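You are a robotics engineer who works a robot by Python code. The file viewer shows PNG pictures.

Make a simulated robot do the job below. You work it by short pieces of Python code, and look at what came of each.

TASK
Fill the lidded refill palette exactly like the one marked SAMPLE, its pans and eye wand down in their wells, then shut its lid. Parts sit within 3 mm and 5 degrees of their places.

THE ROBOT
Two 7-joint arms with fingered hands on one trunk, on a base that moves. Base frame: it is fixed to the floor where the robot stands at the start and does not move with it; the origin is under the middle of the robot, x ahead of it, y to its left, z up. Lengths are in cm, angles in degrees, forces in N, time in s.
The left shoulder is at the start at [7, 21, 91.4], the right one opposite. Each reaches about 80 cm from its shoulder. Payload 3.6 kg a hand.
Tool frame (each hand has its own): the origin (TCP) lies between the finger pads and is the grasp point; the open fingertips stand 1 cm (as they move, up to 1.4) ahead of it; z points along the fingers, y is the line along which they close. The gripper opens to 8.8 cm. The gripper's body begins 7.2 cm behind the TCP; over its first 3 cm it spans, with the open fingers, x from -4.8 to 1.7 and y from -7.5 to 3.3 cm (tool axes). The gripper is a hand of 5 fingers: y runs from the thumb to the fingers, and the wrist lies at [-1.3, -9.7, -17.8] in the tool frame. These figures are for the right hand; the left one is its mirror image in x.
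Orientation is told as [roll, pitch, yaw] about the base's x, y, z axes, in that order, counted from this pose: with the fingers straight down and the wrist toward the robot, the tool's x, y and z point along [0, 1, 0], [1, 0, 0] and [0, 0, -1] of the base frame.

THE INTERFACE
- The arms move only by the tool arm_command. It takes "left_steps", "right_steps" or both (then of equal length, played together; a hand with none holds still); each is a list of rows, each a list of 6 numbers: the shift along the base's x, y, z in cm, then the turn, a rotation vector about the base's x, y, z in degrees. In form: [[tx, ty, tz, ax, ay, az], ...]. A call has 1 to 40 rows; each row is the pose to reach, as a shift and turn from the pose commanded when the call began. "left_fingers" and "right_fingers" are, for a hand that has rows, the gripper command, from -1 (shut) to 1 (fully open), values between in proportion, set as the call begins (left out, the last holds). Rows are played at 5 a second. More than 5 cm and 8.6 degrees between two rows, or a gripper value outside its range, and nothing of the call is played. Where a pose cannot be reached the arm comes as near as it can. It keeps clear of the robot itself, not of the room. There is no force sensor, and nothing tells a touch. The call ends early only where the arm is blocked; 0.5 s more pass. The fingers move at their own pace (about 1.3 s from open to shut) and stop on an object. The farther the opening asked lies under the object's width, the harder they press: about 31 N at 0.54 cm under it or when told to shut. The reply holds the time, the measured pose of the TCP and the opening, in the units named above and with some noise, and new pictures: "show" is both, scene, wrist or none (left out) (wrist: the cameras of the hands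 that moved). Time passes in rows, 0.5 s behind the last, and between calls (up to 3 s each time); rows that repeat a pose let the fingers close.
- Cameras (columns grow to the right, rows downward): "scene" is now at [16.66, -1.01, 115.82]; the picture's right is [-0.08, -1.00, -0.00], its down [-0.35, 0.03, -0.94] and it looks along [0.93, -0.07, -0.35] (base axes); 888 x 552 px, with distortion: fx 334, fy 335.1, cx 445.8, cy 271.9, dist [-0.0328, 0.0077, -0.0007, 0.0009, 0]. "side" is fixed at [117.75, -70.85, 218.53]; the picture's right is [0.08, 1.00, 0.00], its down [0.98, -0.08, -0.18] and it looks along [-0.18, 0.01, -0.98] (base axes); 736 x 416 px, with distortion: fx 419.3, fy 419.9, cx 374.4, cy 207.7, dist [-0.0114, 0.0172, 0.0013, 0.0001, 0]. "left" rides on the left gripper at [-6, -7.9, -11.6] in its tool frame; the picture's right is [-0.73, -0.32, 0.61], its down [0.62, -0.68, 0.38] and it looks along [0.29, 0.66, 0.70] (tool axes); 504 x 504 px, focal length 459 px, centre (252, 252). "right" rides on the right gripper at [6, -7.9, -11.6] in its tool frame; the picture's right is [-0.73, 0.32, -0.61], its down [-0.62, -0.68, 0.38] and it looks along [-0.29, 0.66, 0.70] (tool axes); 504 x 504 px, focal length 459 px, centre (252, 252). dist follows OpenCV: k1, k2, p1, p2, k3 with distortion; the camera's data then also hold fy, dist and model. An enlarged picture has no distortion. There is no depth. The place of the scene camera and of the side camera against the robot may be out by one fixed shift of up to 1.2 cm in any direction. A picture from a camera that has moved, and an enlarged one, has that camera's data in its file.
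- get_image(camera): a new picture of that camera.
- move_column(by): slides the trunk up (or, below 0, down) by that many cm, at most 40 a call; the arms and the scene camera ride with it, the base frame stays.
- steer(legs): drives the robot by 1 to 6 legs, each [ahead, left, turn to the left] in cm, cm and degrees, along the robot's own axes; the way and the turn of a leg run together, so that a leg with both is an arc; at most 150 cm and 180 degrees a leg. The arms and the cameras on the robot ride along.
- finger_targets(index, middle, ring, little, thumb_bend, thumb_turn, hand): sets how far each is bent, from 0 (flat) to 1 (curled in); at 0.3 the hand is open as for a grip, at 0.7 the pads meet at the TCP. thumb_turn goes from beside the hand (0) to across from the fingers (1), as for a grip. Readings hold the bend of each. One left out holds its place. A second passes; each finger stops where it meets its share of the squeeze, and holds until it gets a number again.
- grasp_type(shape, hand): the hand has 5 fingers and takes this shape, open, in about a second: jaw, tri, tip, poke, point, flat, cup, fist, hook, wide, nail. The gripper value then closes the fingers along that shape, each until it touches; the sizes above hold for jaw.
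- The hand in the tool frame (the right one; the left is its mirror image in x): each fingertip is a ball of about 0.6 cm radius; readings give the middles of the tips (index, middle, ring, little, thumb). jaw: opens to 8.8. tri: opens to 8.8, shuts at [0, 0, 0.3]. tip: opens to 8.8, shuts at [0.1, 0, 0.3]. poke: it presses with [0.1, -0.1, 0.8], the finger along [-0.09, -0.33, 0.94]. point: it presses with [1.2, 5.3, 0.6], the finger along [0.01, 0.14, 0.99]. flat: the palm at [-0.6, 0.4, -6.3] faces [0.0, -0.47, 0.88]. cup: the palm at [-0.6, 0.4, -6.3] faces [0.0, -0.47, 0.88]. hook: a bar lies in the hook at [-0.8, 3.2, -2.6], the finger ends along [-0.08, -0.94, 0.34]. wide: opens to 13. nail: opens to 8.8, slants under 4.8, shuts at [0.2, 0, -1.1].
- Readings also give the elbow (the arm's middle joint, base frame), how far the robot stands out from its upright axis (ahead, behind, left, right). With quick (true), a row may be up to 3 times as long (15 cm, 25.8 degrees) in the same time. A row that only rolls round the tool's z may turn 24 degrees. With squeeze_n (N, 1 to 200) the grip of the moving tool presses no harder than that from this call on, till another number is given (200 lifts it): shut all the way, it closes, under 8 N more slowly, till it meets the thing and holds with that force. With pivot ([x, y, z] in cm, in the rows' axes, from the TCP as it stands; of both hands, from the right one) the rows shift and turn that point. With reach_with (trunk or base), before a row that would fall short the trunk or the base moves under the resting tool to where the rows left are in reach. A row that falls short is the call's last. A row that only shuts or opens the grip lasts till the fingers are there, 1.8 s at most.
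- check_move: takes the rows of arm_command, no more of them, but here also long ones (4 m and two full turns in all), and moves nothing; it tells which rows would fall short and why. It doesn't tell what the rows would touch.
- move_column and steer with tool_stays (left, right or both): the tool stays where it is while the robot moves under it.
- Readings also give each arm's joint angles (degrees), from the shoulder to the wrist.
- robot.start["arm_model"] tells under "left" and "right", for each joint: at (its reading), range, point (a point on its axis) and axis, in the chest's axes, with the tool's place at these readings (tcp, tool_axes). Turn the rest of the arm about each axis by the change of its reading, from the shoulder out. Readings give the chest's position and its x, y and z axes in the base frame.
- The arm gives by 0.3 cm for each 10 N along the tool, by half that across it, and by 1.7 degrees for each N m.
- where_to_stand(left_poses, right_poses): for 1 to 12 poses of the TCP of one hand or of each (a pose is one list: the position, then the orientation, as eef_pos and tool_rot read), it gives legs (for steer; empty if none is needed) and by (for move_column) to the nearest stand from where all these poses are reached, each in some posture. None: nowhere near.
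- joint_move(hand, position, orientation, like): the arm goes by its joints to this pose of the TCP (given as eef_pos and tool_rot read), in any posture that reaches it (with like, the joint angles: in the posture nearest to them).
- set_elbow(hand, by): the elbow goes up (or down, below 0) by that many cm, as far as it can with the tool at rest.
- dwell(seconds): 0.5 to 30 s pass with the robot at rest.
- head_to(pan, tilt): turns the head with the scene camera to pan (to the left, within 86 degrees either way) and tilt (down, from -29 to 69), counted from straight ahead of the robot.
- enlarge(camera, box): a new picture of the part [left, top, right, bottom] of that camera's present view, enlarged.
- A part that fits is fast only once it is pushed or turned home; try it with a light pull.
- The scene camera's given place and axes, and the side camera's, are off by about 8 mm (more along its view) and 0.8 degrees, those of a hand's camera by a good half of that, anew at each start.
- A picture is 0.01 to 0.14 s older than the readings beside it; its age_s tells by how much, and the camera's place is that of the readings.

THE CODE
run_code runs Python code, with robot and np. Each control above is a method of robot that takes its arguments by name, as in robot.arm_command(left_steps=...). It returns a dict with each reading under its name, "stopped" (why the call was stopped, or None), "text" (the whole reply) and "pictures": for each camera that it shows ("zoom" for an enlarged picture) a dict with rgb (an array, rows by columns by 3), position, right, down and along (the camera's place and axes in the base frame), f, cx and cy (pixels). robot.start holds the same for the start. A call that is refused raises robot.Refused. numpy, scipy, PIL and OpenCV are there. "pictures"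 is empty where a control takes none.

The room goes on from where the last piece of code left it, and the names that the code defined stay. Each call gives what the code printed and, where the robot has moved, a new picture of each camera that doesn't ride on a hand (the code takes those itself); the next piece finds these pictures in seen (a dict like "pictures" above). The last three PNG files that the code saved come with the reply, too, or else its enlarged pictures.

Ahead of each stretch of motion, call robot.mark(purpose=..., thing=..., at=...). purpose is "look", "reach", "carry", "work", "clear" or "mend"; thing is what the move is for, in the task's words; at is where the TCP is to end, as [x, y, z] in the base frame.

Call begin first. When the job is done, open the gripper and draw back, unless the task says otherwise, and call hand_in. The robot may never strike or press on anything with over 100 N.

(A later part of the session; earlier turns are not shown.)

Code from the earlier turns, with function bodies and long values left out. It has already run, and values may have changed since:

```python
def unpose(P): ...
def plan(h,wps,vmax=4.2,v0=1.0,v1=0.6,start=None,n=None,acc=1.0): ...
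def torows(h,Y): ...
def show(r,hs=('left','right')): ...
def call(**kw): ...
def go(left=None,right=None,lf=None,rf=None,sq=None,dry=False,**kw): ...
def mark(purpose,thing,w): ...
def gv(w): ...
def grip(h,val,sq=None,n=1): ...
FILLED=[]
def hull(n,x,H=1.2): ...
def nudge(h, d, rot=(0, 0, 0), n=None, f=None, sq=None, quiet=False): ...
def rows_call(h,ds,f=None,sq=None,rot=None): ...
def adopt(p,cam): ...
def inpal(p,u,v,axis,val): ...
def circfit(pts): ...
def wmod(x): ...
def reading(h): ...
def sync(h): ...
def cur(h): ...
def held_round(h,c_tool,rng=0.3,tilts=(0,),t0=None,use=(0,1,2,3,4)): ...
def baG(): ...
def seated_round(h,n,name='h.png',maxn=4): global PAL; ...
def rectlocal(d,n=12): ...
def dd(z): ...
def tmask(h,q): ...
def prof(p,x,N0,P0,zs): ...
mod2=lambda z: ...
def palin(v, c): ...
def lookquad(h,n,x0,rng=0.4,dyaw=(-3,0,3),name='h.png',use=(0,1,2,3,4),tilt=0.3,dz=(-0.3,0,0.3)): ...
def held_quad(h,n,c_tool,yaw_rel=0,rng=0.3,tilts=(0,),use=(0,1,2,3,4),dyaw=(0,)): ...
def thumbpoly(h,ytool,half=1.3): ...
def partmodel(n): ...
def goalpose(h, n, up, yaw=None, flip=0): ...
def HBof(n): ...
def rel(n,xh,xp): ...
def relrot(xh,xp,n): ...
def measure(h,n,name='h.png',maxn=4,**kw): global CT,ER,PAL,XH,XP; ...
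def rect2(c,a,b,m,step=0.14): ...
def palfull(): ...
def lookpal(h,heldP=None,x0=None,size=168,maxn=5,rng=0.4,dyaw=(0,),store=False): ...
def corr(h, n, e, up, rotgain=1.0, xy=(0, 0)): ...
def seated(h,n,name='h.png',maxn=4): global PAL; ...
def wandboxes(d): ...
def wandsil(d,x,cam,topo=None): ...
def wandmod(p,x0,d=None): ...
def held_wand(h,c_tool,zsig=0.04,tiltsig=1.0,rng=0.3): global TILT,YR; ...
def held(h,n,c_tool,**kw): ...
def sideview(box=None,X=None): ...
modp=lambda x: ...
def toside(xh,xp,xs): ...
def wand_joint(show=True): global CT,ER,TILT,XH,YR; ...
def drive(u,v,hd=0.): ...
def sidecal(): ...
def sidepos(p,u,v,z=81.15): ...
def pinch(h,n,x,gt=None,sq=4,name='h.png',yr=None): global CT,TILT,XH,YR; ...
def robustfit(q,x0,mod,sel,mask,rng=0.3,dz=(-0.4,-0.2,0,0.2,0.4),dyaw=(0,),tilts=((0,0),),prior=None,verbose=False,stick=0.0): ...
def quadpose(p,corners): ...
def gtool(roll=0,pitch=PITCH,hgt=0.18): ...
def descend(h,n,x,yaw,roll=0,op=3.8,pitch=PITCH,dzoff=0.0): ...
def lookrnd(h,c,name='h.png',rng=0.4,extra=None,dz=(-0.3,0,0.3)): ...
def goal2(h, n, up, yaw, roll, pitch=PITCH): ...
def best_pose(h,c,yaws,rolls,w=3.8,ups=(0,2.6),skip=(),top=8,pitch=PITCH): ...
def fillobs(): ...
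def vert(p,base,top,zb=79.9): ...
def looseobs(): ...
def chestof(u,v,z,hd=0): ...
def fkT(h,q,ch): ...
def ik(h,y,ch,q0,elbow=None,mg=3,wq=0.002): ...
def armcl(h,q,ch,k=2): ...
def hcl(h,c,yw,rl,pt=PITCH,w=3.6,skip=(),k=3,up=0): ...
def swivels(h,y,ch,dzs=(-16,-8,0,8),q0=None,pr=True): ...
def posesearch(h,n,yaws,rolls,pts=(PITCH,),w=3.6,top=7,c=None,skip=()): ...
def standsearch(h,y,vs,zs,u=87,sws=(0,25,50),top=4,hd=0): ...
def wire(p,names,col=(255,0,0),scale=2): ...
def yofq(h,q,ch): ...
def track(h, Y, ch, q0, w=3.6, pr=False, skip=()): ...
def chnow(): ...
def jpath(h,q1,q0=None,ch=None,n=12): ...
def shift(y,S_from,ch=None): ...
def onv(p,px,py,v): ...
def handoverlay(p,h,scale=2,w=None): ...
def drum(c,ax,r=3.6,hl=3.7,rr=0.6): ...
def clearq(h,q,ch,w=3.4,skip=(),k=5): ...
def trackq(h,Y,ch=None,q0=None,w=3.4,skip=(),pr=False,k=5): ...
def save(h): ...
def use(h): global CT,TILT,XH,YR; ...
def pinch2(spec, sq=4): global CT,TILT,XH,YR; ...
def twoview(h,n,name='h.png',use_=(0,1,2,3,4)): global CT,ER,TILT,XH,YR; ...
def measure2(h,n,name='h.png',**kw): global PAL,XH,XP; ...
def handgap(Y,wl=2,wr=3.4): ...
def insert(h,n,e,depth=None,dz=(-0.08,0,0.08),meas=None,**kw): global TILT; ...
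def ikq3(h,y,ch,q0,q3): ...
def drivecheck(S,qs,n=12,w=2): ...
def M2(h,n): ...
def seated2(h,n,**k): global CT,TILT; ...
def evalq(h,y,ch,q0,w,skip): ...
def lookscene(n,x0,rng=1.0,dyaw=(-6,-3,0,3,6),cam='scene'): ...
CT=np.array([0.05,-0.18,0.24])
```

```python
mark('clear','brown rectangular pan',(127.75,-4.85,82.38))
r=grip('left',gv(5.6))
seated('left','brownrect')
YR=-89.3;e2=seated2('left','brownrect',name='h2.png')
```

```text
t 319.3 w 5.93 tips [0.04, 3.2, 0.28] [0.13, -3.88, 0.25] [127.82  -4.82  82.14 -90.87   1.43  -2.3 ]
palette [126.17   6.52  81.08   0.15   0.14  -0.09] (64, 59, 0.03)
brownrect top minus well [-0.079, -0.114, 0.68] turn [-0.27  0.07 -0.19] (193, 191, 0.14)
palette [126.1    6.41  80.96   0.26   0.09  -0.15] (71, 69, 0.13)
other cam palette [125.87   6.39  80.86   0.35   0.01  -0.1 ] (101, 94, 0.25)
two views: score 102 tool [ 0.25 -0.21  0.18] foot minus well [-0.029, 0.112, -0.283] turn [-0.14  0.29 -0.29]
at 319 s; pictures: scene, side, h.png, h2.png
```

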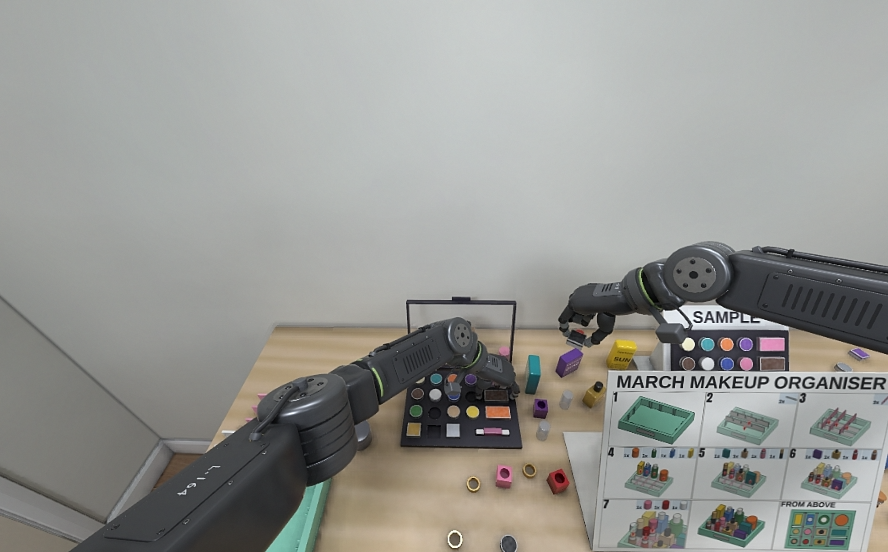

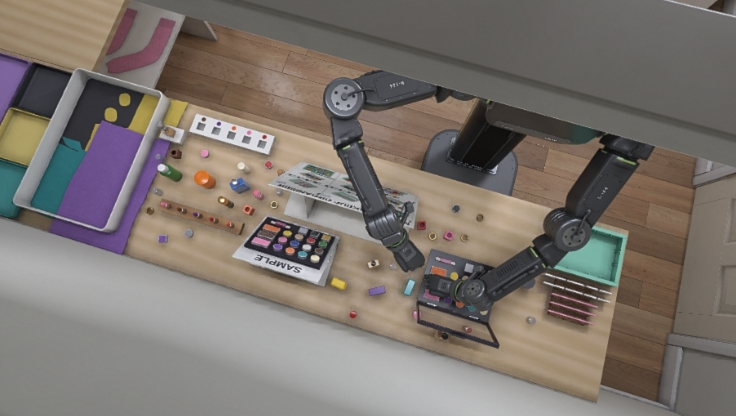

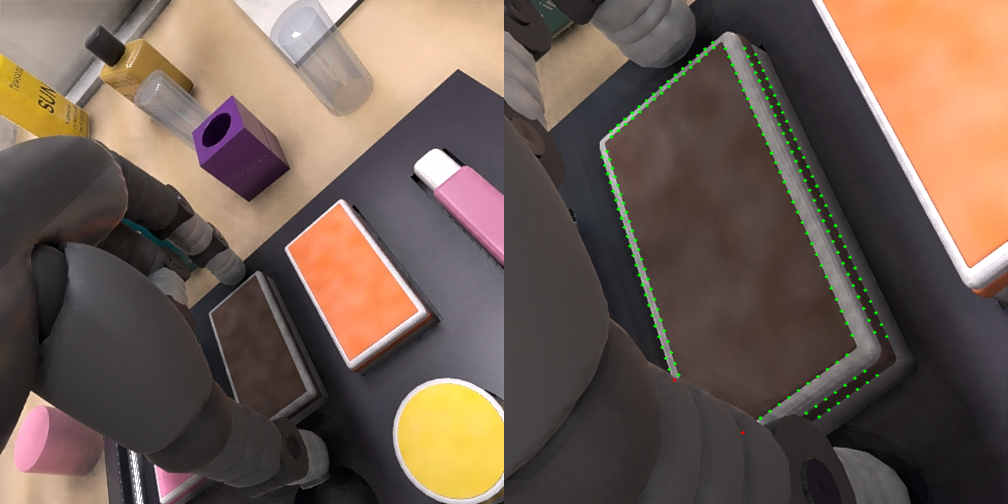

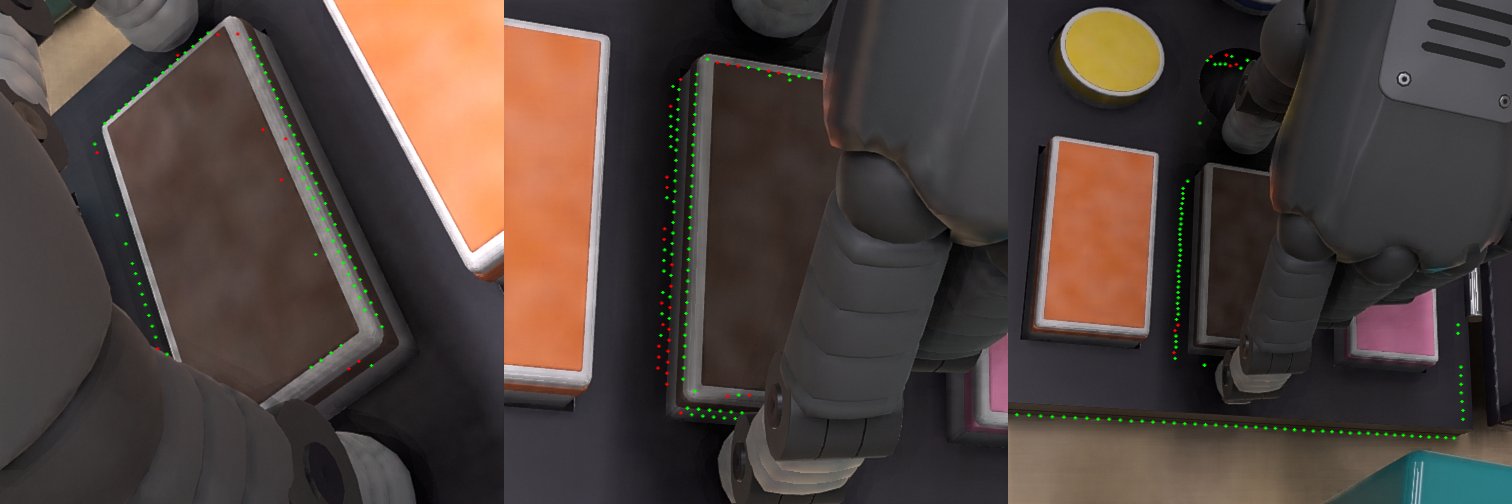

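```python
FILLED.append('brownrect');PAL=np.array([126.17,6.36,81.05,0.22,0,0]);fillobs();use('right')
XH,t,q2,s2_=held('right','blacksq',CT,dz=(-0.1,0,0.1))
gr=tuple(map(float,goal2('right','blacksq',0.9,0.2-YR,0)));print(gr)
pl=unpose(cur('left'))
wl=[(pl[0],pl[1],86,pl[3],1.4,-2.5),(127.3,-1,94,-88,1,-3),(125.5,15,102.5,-81,0,-3),(124,31,105,-75,0,-3)]
wr=[(124,-13.5,104.8,54,0,-3),(122.3,-4,102,36,0,-3),(120.6,6,93,9,0,-3),(gr[0],gr[1],87,gr[3],0,-3),gr]
Y=go(left=wl,right=wr,dry=True,v0=0.7,vmax=3.7)
trackq('right',Y['right'],w=2.6,pr=True);trackq('left',Y['left'],w=5.9,skip=('in_brownrect',));handgap(Y,5.9,2.6)
```

```text
held [124.78 -15.55 104.64  58.55   1.7   -0.72] (105, 97, 0.24) tool [-0.04  0.08  0.34] yaw in hand -0.06
(120.18767574658919, 8.361509569388566, 83.59892286715765, 0.2610722427620445, 0.0, -3.0)
17 rows; every row is in reach
0 [124.5 -15.2 105.   57.6   0.1  -3.2] [104, 62, -115, 106, 109, -38, -23] 0.0 [(5.34, 'card', 'thumb'), (9.0, 'palette', 'tips'), (9.0, 'table', 'tips')]
1 [124.2 -14.2 104.9  55.4   0.   -3. ] [106, 61, -116, 108, 104, -37, -16] 0.0 [(5.09, 'card', 'thumb'), (9.0, 'palette', 'tips'), (9.0, 'table', 'tips')]
2 [123.8 -12.5 104.7  52.    0.   -3. ] [107, 59, -118, 111, 95, -34, -3] 0.0 [(5.28, 'card', 'thumb'), (9.0, 'palette', 'tips'), (9.0, 'table', 'tips')]
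3 [123.3 -10.  104.1  47.4   0.   -3. ] [106, 56, -118, 115, 81, -34, 16] 0.0 [(6.46, 'card', 'thumb'), (9.0, 'palette', 'tips'), (9.0, 'table', 'tips')]
4 [122.8  -7.1 103.2  42.2   0.   -3. ] [102, 53, -115, 118, 66, -38, 36] 0.0 [(7.28, 'card', 'flange'), (9.0, 'palette', 'tips'), (9.0, 'table', 'tips')]
5 [122.4  -4.5 102.2  37.    0.   -3. ] [98, 48, -112, 119, 55, -43, 52] 0.0 [(8.24, 'card', 'flange'), (9.0, 'palette', 'tips'), (9.0, 'table', 'tips')]
6 [122.   -2.2 101.   31.8   0.   -3. ] [94, 44, -110, 120, 48, -50, 64] 0.0 [(9.0, 'palette', 'tips'), (9.0, 'table', 'tips'), (9.61, 'card', 'flange')]
7 [121.6  -0.1  99.6  26.6   0.   -3. ] [91, 39, -108, 119, 42, -56, 73] 0.0 [(9.0, 'palette', 'tips'), (9.0, 'table', 'tips'), (10.4, 'card', 'fore')]
8 [121.3   1.9  98.   21.4   0.   -3. ] [88, 34, -108, 118, 38, -62, 81] 0.0 [(9.0, 'palette', 'tips'), (9.0, 'table', 'tips'), (9.76, 'card', 'fore')]
9 [121.    3.7  96.1  16.2   0.   -3. ] [84, 28, -107, 115, 34, -68, 88] 0.0 [(8.78, 'card', 'fore'), (9.0, 'palette', 'tips'), (9.0, 'table', 'tips')]
10 [120.7   5.4  93.9  10.9   0.   -3. ] [81, 23, -108, 112, 32, -73, 95] 0.0 [(7.58, 'card', 'fore'), (9.0, 'palette', 'tips'), (9.0, 'table', 'tips')]
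11 [120.4   6.9  91.4   5.7   0.   -3. ] [77, 18, -108, 107, 29, -76, 100] 0.0 [(6.16, 'card', 'fore'), (8.57, 'in_silversq', 'tips'), (8.95, 'in_tan', 'tips')]
12 [120.2   8.   88.9   1.6   0.   -3. ] [73, 14, -108, 102, 27, -78, 104] 0.0 [(5.17, 'card', 'fore'), (6.44, 'in_silversq', 'tips'), (6.66, 'in_goldsq', 'tips')]
13 [120.2   8.4  86.8   0.3   0.   -3. ] [71, 13, -110, 98, 25, -78, 105] 0.0 [(4.58, 'in_goldsq', 'tips'), (4.65, 'in_silversq', 'tips'), (4.71, 'card', 'fore')]
14 [120.2   8.4  85.1   0.3   0.   -3. ] [69, 12, -110, 96, 24, -76, 106] 0.0 [(3.26, 'in_goldsq', 'tips'), (3.36, 'in_silversq', 'tips'), (3.75, 'in_green', 'tips')]
15 [120.2   8.4  84.1   0.3   0.   -3. ] [68, 11, -111, 94, 23, -75, 106] 0.0 [(2.56, 'in_goldsq', 'tips'), (2.68, 'in_silversq', 'tips'), (3.08, 'in_green', 'tips')]
16 [120.2   8.4  83.6   0.3   0.   -3. ] [68, 11, -111, 94, 23, -75, 106] 0.0 [(2.3, 'in_goldsq', 'tips'), (2.43, 'in_silversq', 'tips'), (2.84, 'in_green', 'tips')]
right 17 worst [(2.3, 'in_goldsq', 'tips', 16), (2.43, 'in_silversq', 'tips', 16), (2.84, 'in_green', 'tips', 16), (2.96, 'in_tan', 'tips', 16), (3.68, 'palette', 'curled', 16)] end q [68, 11, -111, 94, 23, -75, 106] [108. -19. 113.]
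left 17 worst [(1.96, 'in_orangerect', 'tips', 0), (2.12, 'in_yellow', 'tips', 0), (2.36, 'tealbox', 'index', 0), (2.44, 'in_pinkrect', 'tips', 0), (2.6, 'in_purple', 'tips', 0)] end q [72, 63, -72, 92, 114, -67, -55] [ 95.  52. 122.]
gap between hands 1.5 5
at 319 s; pictures: scene, side, 1963_zoom.png
```

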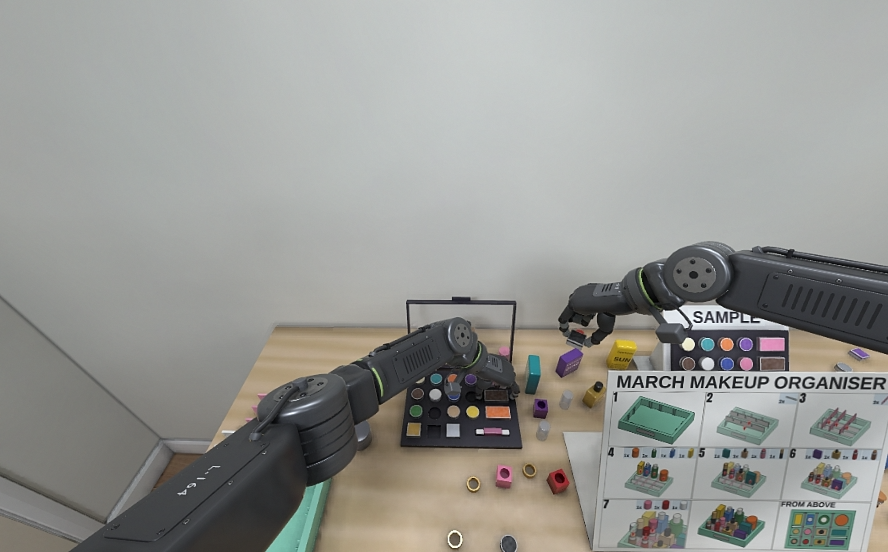

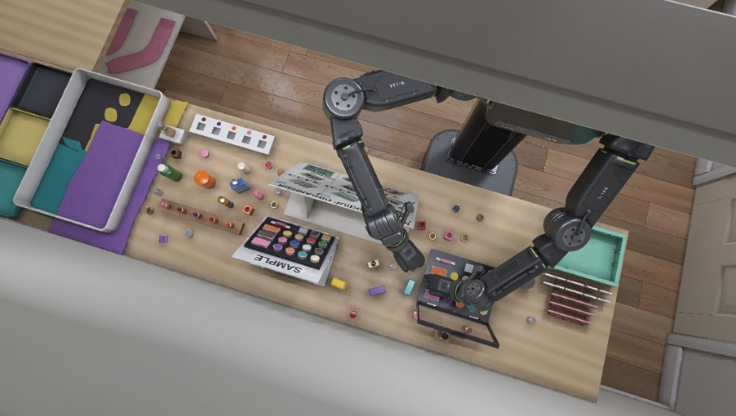

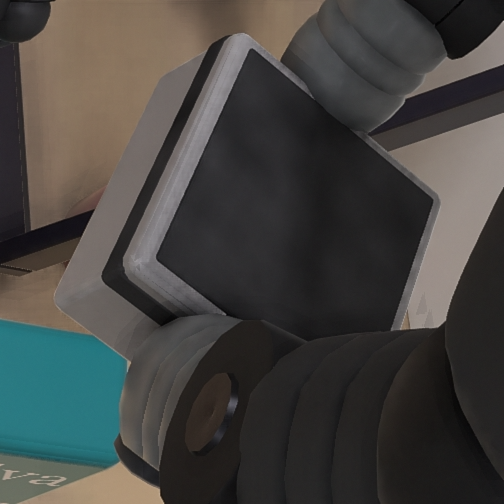

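```python
def go2(W,delay,dry=False,f={},sq=None,**kw):
    Y={h:plan(h,w,**kw) for h,w in W.items()}
    Y={h:np.vstack([np.repeat(unpose(cur(h))[None],delay.get(h,0),0),y]) for h,y in Y.items()};n=max(len(y) for y in Y.values())
    Y={h:np.vstack([y,np.repeat(y[-1:],n-len(y),0)]) for h,y in Y.items()}
    a={h+'_steps':torows(h,y) for h,y in Y.items()}
    for h in W:
        for i in range(delay.get(h,0)): a[h+'_steps'][i]=[0]*6
    if dry:
        c=robot.check_move(**a);print(n,'rows;',' | '.join(l for l in c['text'].split('\n') if 'fingertips' not in l));return Y
    for h,v in f.items(): a[h+'_fingers']=v
    if sq is not None:a['squeeze_n']=sq
    r=call(**a);show(r,W.keys());return r
Y=go2({'left':wl,'right':wr},{'right':4},dry=True,v0=0.7,vmax=3.7);handgap(Y,5.9,2.6);print(torows('right',Y['right'])[:6])
```

```text
19 rows; every row is in reach
gap between hands 9.3 8
[[-0.0, 0.0, 0.0, -0.0, 0.0, -0.0], [-0.0, 0.0, 0.0, -0.0, 0.0, -0.0], [-0.0, 0.0, 0.0, -0.0, 0.0, -0.0], [-0.0, 0.0, 0.0, -0.0, 0.0, -0.0], [0.011, 0.529, -0.023, -0.072, 0.038, -1.115], [0.076, 1.835, -0.131, -0.215, 0.121, -3.824]]
at 319 s; pictures: scene, side
```

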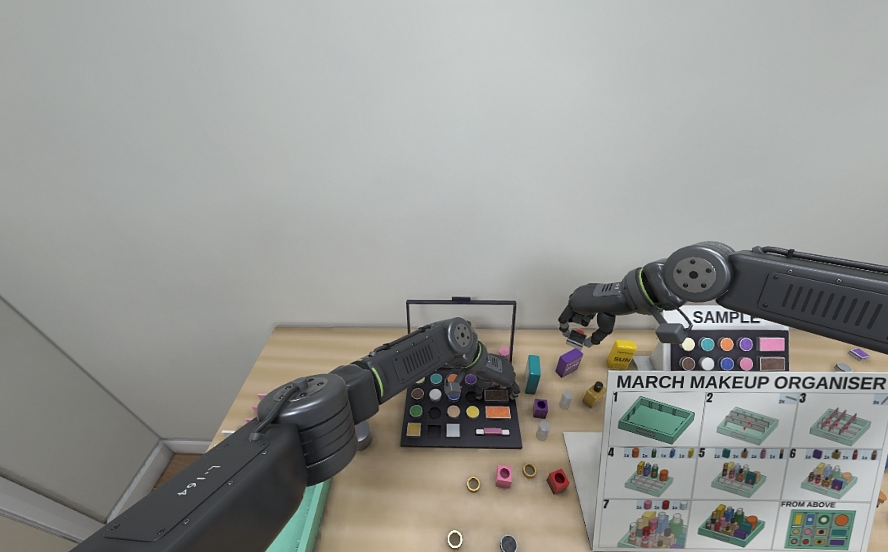

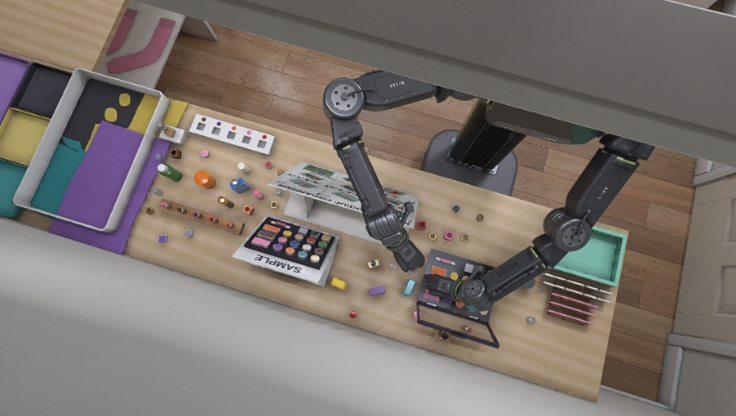

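```python
mark('carry','black square pan',gr)
r=go2({'left':wl,'right':wr},{'right':4},v0=0.7,vmax=3.7)
TILT=np.zeros(2);e=measure('right','blacksq')
PALO=np.array([126.2,6.3,81.0,0.2]);e2=twoview('right','blacksq','h2.png')
```

```text
left [124.    30.89 104.93 -74.97  -0.16  -3.07] w 5.82 elbow [ 94.74  52.09 122.33] q [75.2, 63.8, -76.1, 92.5, 115.3, -65.1, -54.7]
right [120.07   8.41  83.63   0.41   0.    -2.76] w 2.34 elbow [108.57 -18.6  114.67] q [72.0, 9.9, -116.3, 94.9, 25.5, -73.2, 110.9]
t 324.5 chest [ 73.15   4.73 125.64] stopped None
held [120.12   8.36  83.3    1.23   1.83  -1.59] (105, 103, 0.2) tool [-0.05  0.03  0.34] yaw in hand 0.82
palette [126.3    6.53  80.91   0.31   0.12  -0.04] (157, 148, 0.14)
foot minus well [-0.282, -0.036, 1.092] turn [ 1.74 -1.52  0.9 ]
other cam palette [126.12   6.3   80.98   0.05   0.05  -0.06] (130, 129, 0.16)
two views: score 123 tool [-0.05  0.05  0.35] foot minus well [-0.278, -0.043, 1.084] turn [ 1.59 -0.64  0.59]
at 325 s; pictures: scene, side, h.png, h2.png
```

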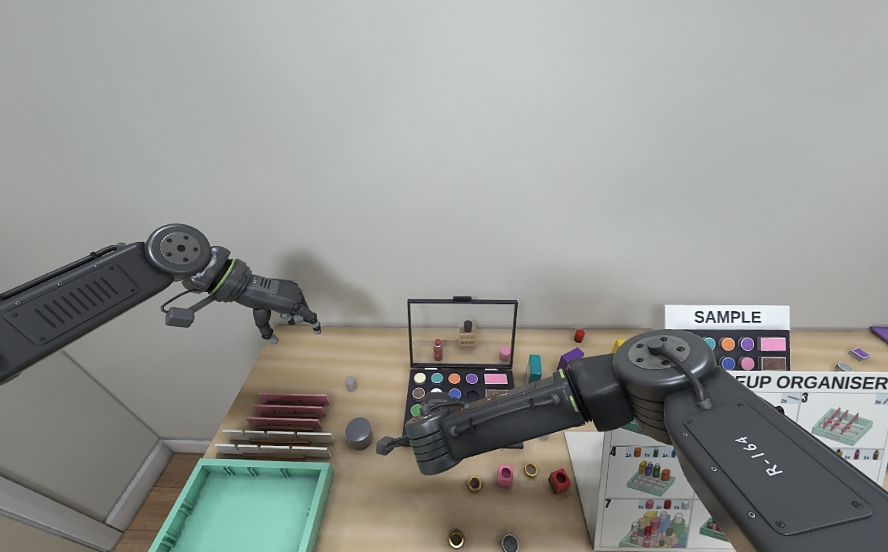

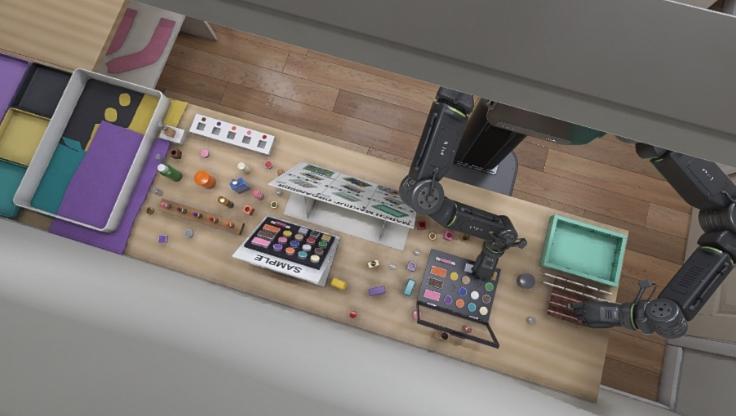

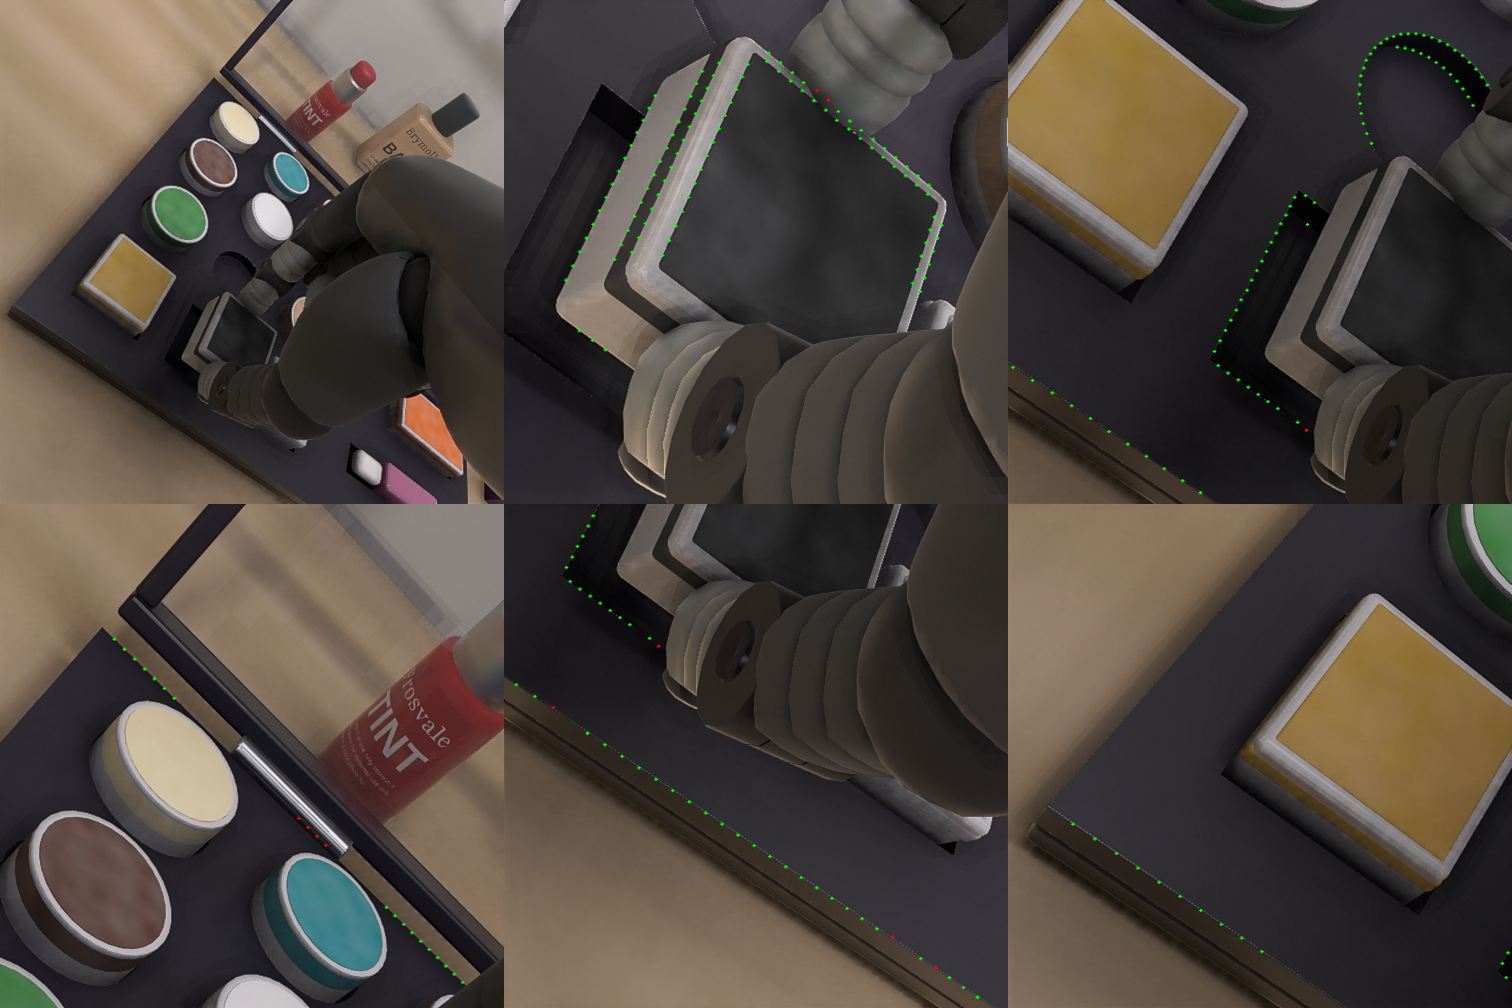

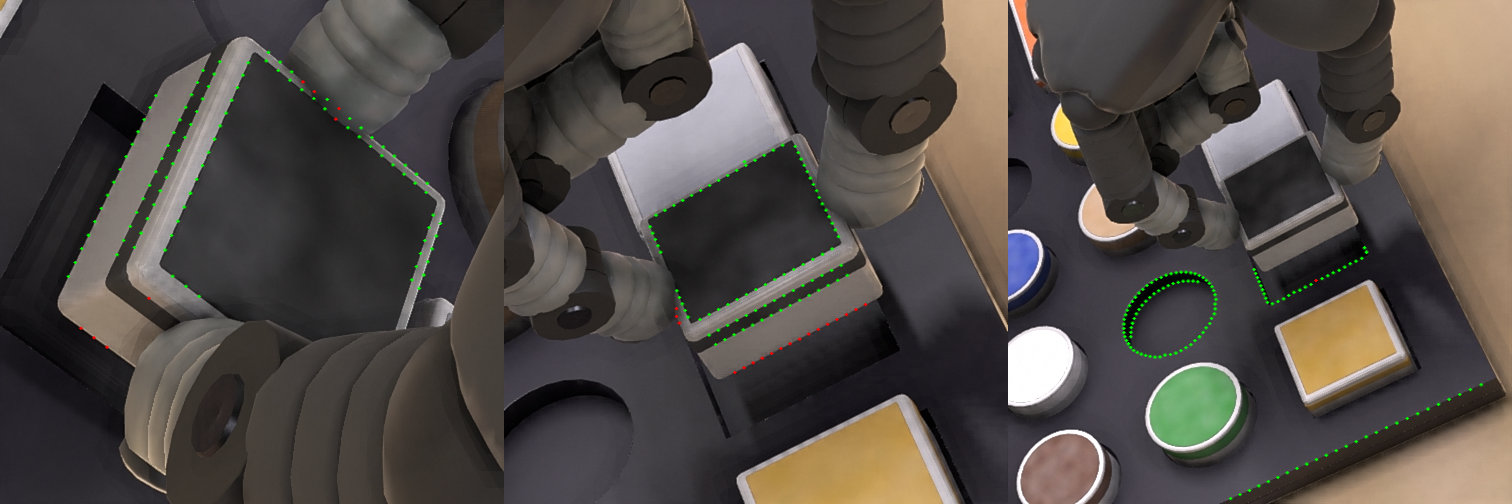

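```python
mark('carry','black square pan',(120.35,8.45,82.25))
ER=np.array([1.6,-0.9,0.65]);d,rot=corr('right','blacksq',(e+e2)/2,0.14,1.0);print(d,rot)
nudge('right',d,rot,n=3);TILT=TILT*0;PALO=XPO[:4].copy()
e=measure('right','blacksq',dz=(-0.08,0,0.08));e2=twoview('right','blacksq','h2.png')
```

```text
[ 0.31  0.09 -0.95] [-1.6   0.89 -0.65]
t 325.7 right [120.45   8.3   82.72  -0.44  -1.83  -2.04] moved [ 0.37 -0.11 -0.92] asked [ 0.31  0.09 -0.95] w 2.34
held [120.49   8.24  82.38   0.31   0.06  -0.83] (104, 102, 0.18) tool [-0.05  0.03  0.34] yaw in hand 0.75
palette [126.3    6.36  80.99   0.01   0.07  -0.05] (145, 141, 0.21)
foot minus well [0.059, -0.068, 0.101] turn [-0.01 -0.78  0.3 ]
other cam palette [126.11   6.36  81.04   0.09   0.13  -0.08] (118, 117, 0.13)
two views: score 135 tool [-0.06  0.06  0.36] foot minus well [0.075, -0.083, 0.078] turn [-0.2  -0.01 -0.01]
at 326 s; pictures: scene, side, h.png, h2.png
```

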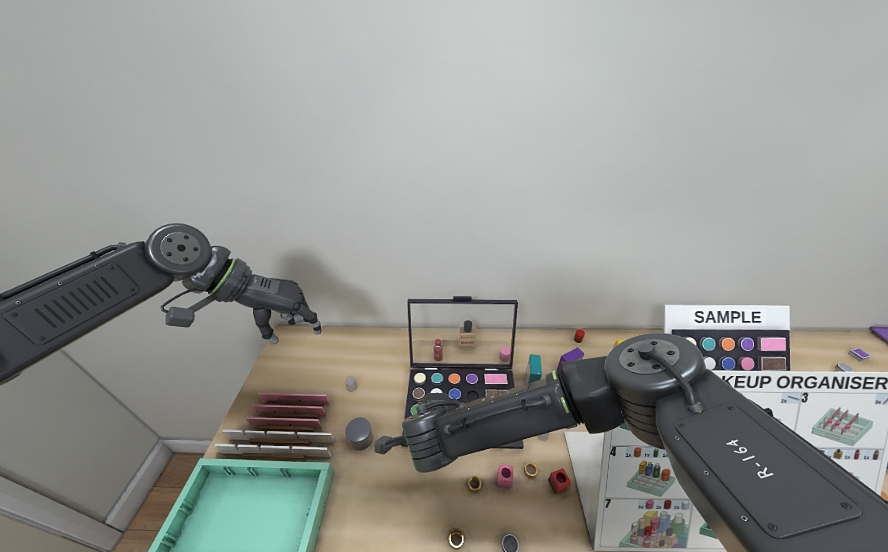

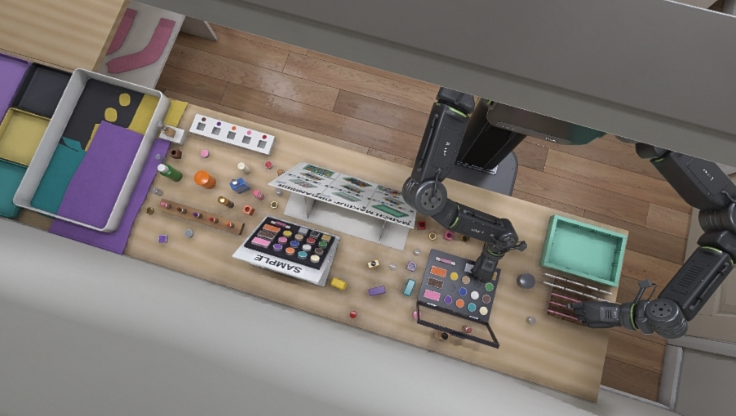

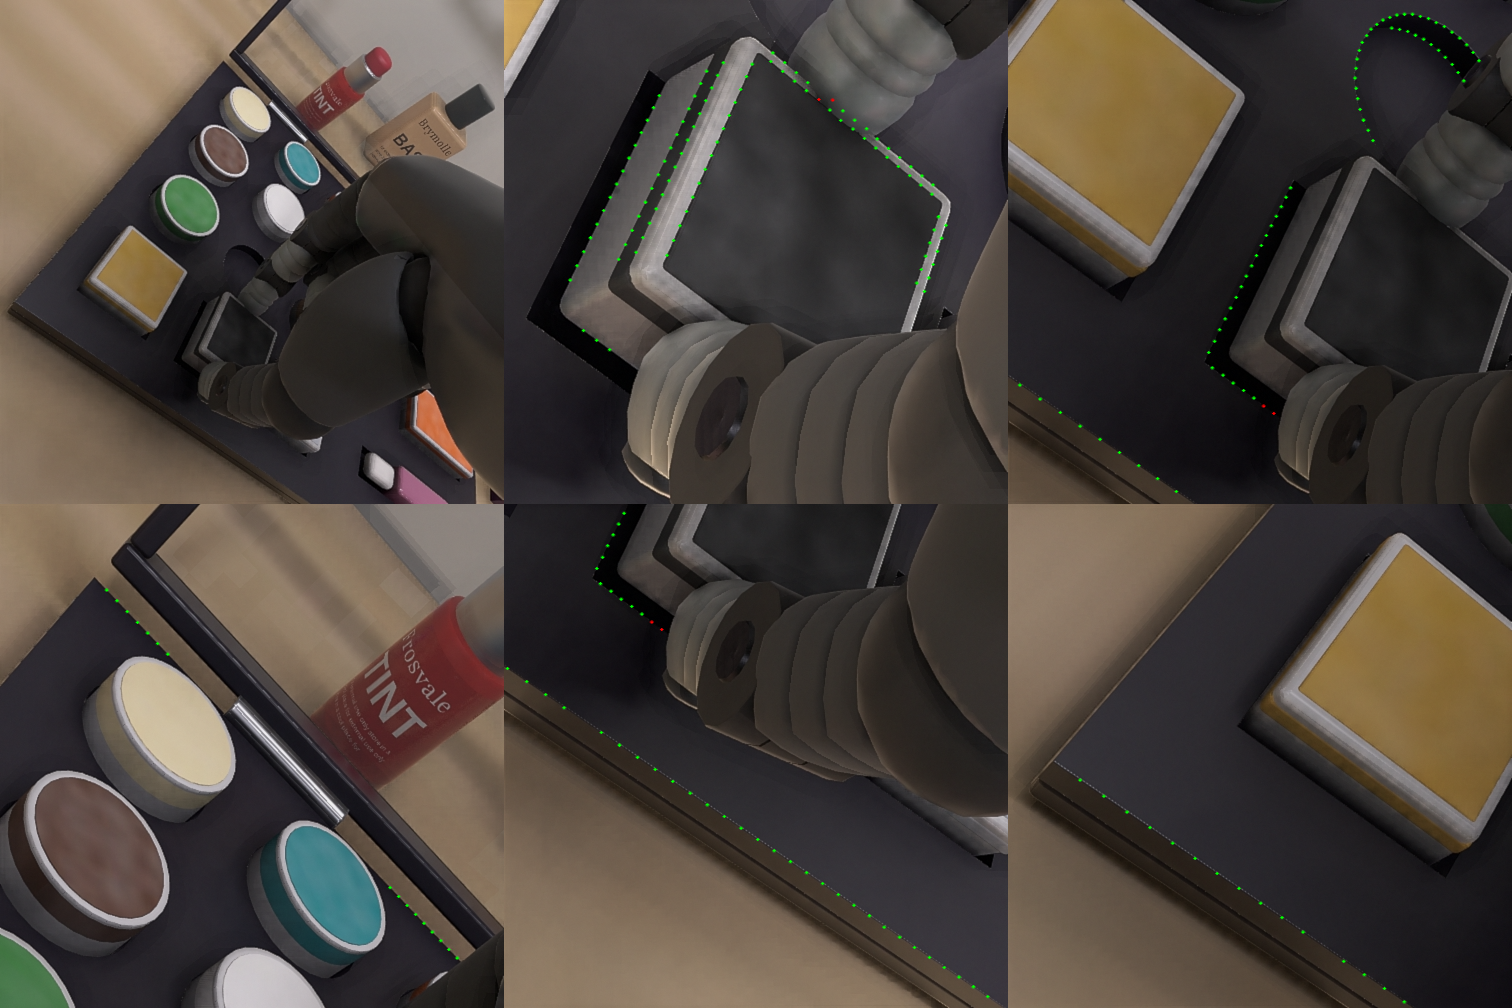

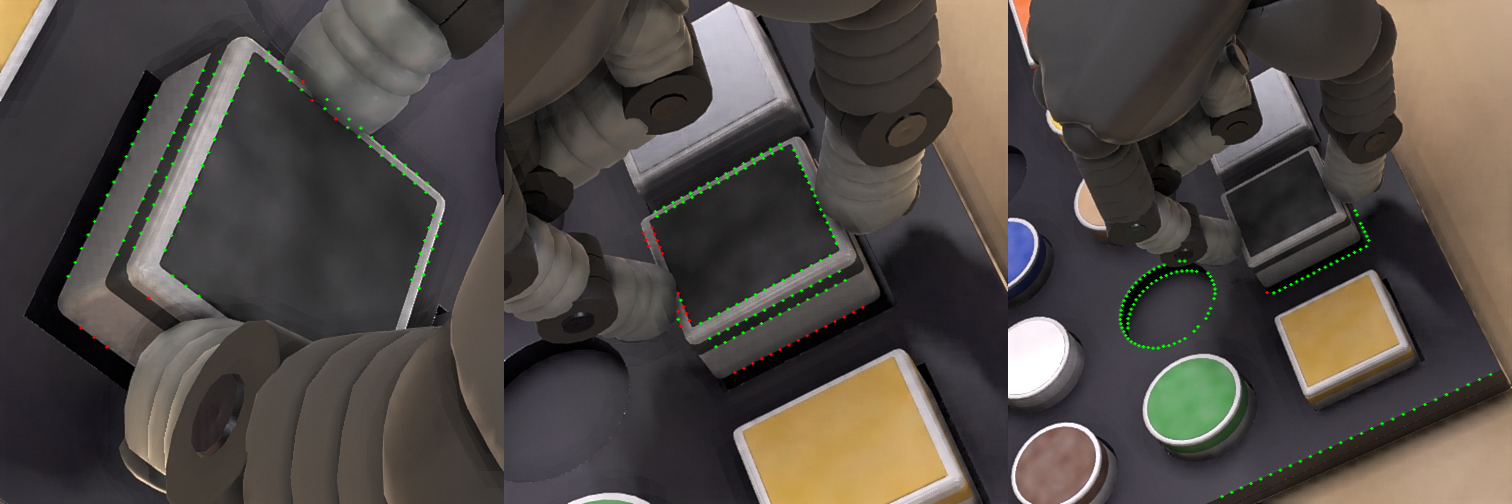

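```python
nudge('right',(-0.085,0.09,-0.06),n=1)
e=measure('right','blacksq',dz=(-0.08,0,0.08));e2=twoview('right','blacksq','h2.png')
```

```text
t 326.3 right [120.44   8.38  82.65  -0.59  -1.91  -2.08] moved [-0.    0.08 -0.07] asked [-0.09  0.09 -0.06] w 2.34
held [120.49   8.32  82.32   0.11  -0.08  -0.76] (105, 102, 0.15) tool [-0.05  0.03  0.34] yaw in hand 0.7
palette [126.37   6.43  80.95   0.28   0.04  -0.07] (127, 123, 0.15)
foot minus well [-0.007, -0.033, 0.075] turn [-0.12 -0.69 -0.17]
other cam palette [126.11   6.35  81.02   0.13   0.1   -0.08] (109, 108, 0.14)
two views: score 128 tool [-0.05  0.05  0.34] foot minus well [-0.009, -0.036, 0.075] turn [-0.21  0.14 -0.47]
at 326 s; pictures: scene, side, h.png, h2.png
```

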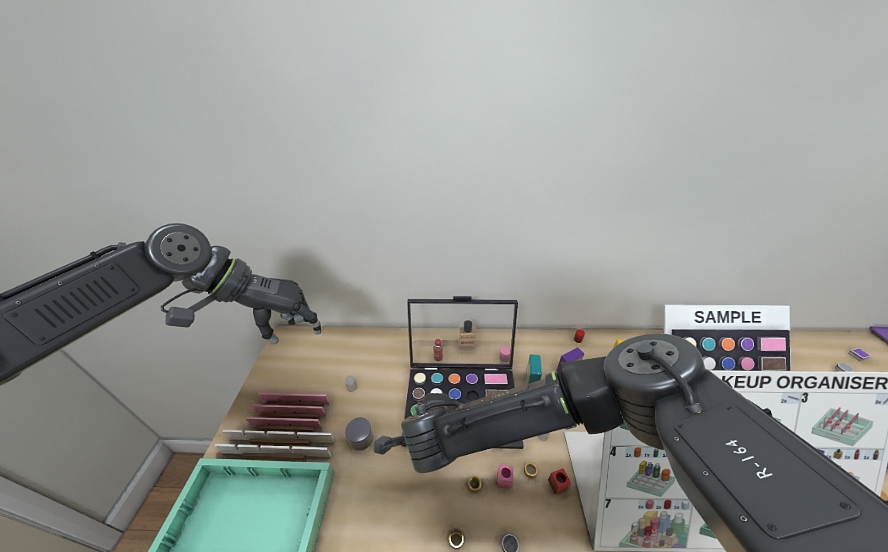

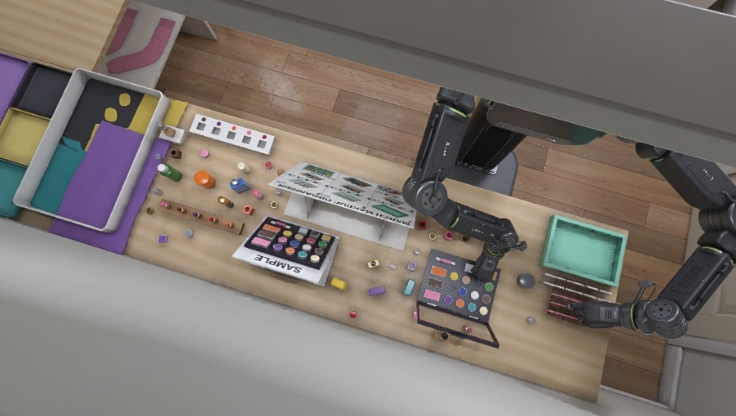

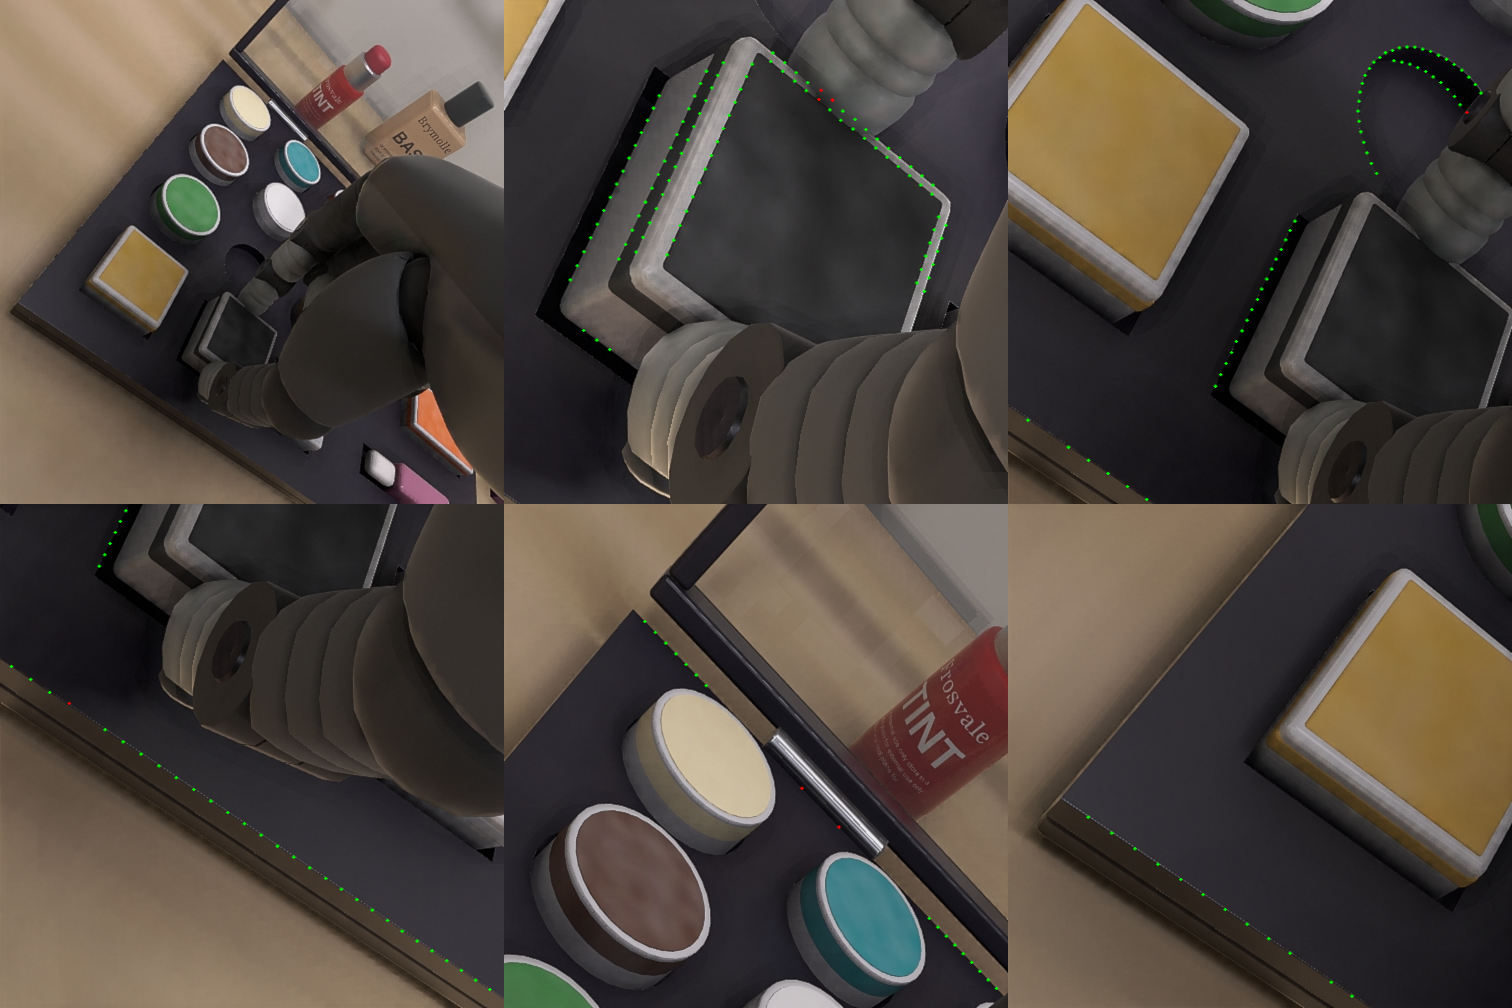

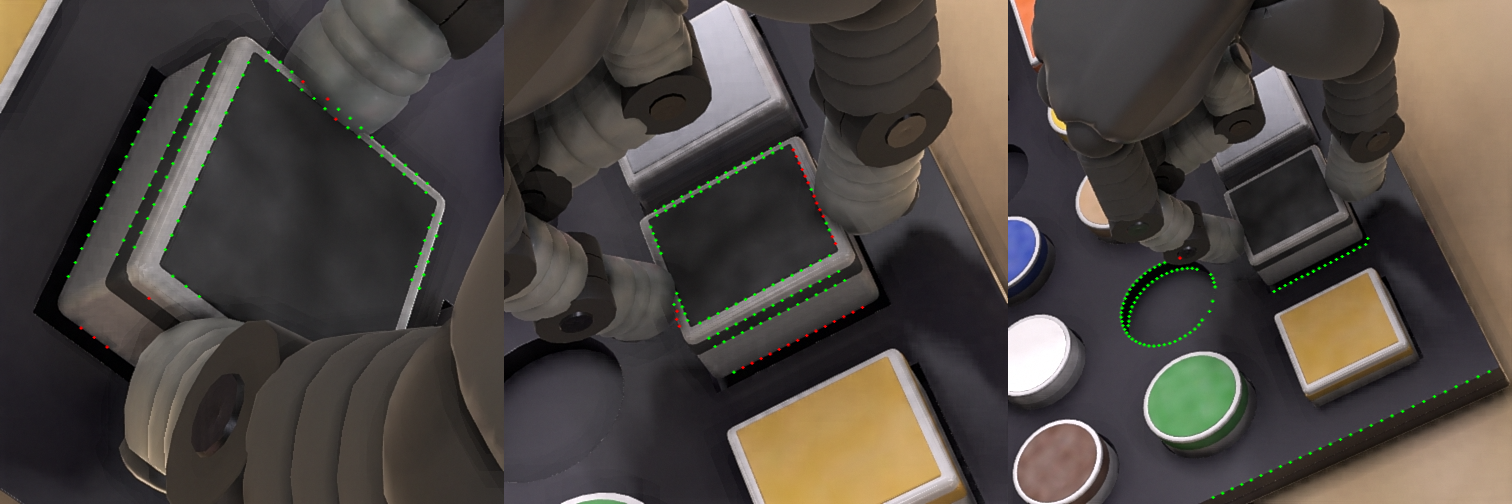

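```python
r=rows_call('right',[(-0.01,0.05,-0.05),(-0.01,0.05,-0.22),(-0.01,0.05,-0.43)])
TILT=np.zeros(2);e=measure('right','blacksq',dz=(-0.08,0,0.08),use=(0,1,2,3),tilts=((0,0),(-4,0),(-8,0),(4,0),(8,0)));e2=twoview('right','blacksq','h2.png',use_=(0,1,2,3))
```

```text
t 327.5 right [120.39   8.5   82.23  -0.58  -1.83  -2.05] moved [-0.05  0.12 -0.42] asked [-0.01  0.05 -0.43] w 2.34
held [120.47   8.31  81.89   0.48   6.86  -0.31] (85, 81, 0.12) tool [-0.18  0.08  0.34] yaw in hand 1.05
palette [126.29   6.48  80.9    0.31   0.1   -0.05] (88, 84, 0.1)
foot minus well [0.055, 0.071, -0.301] turn [ 6.75 -0.24  0.15]
other cam palette [126.11   6.36  81.02   0.1    0.12  -0.1 ] (87, 86, 0.18)
two views: score 95 tool [-0.16  0.06  0.31] foot minus well [0.024, 0.087, -0.265] turn [6.84 0.39 0.1 ]
at 327 s; pictures: scene, side, h.png, h2.png
```

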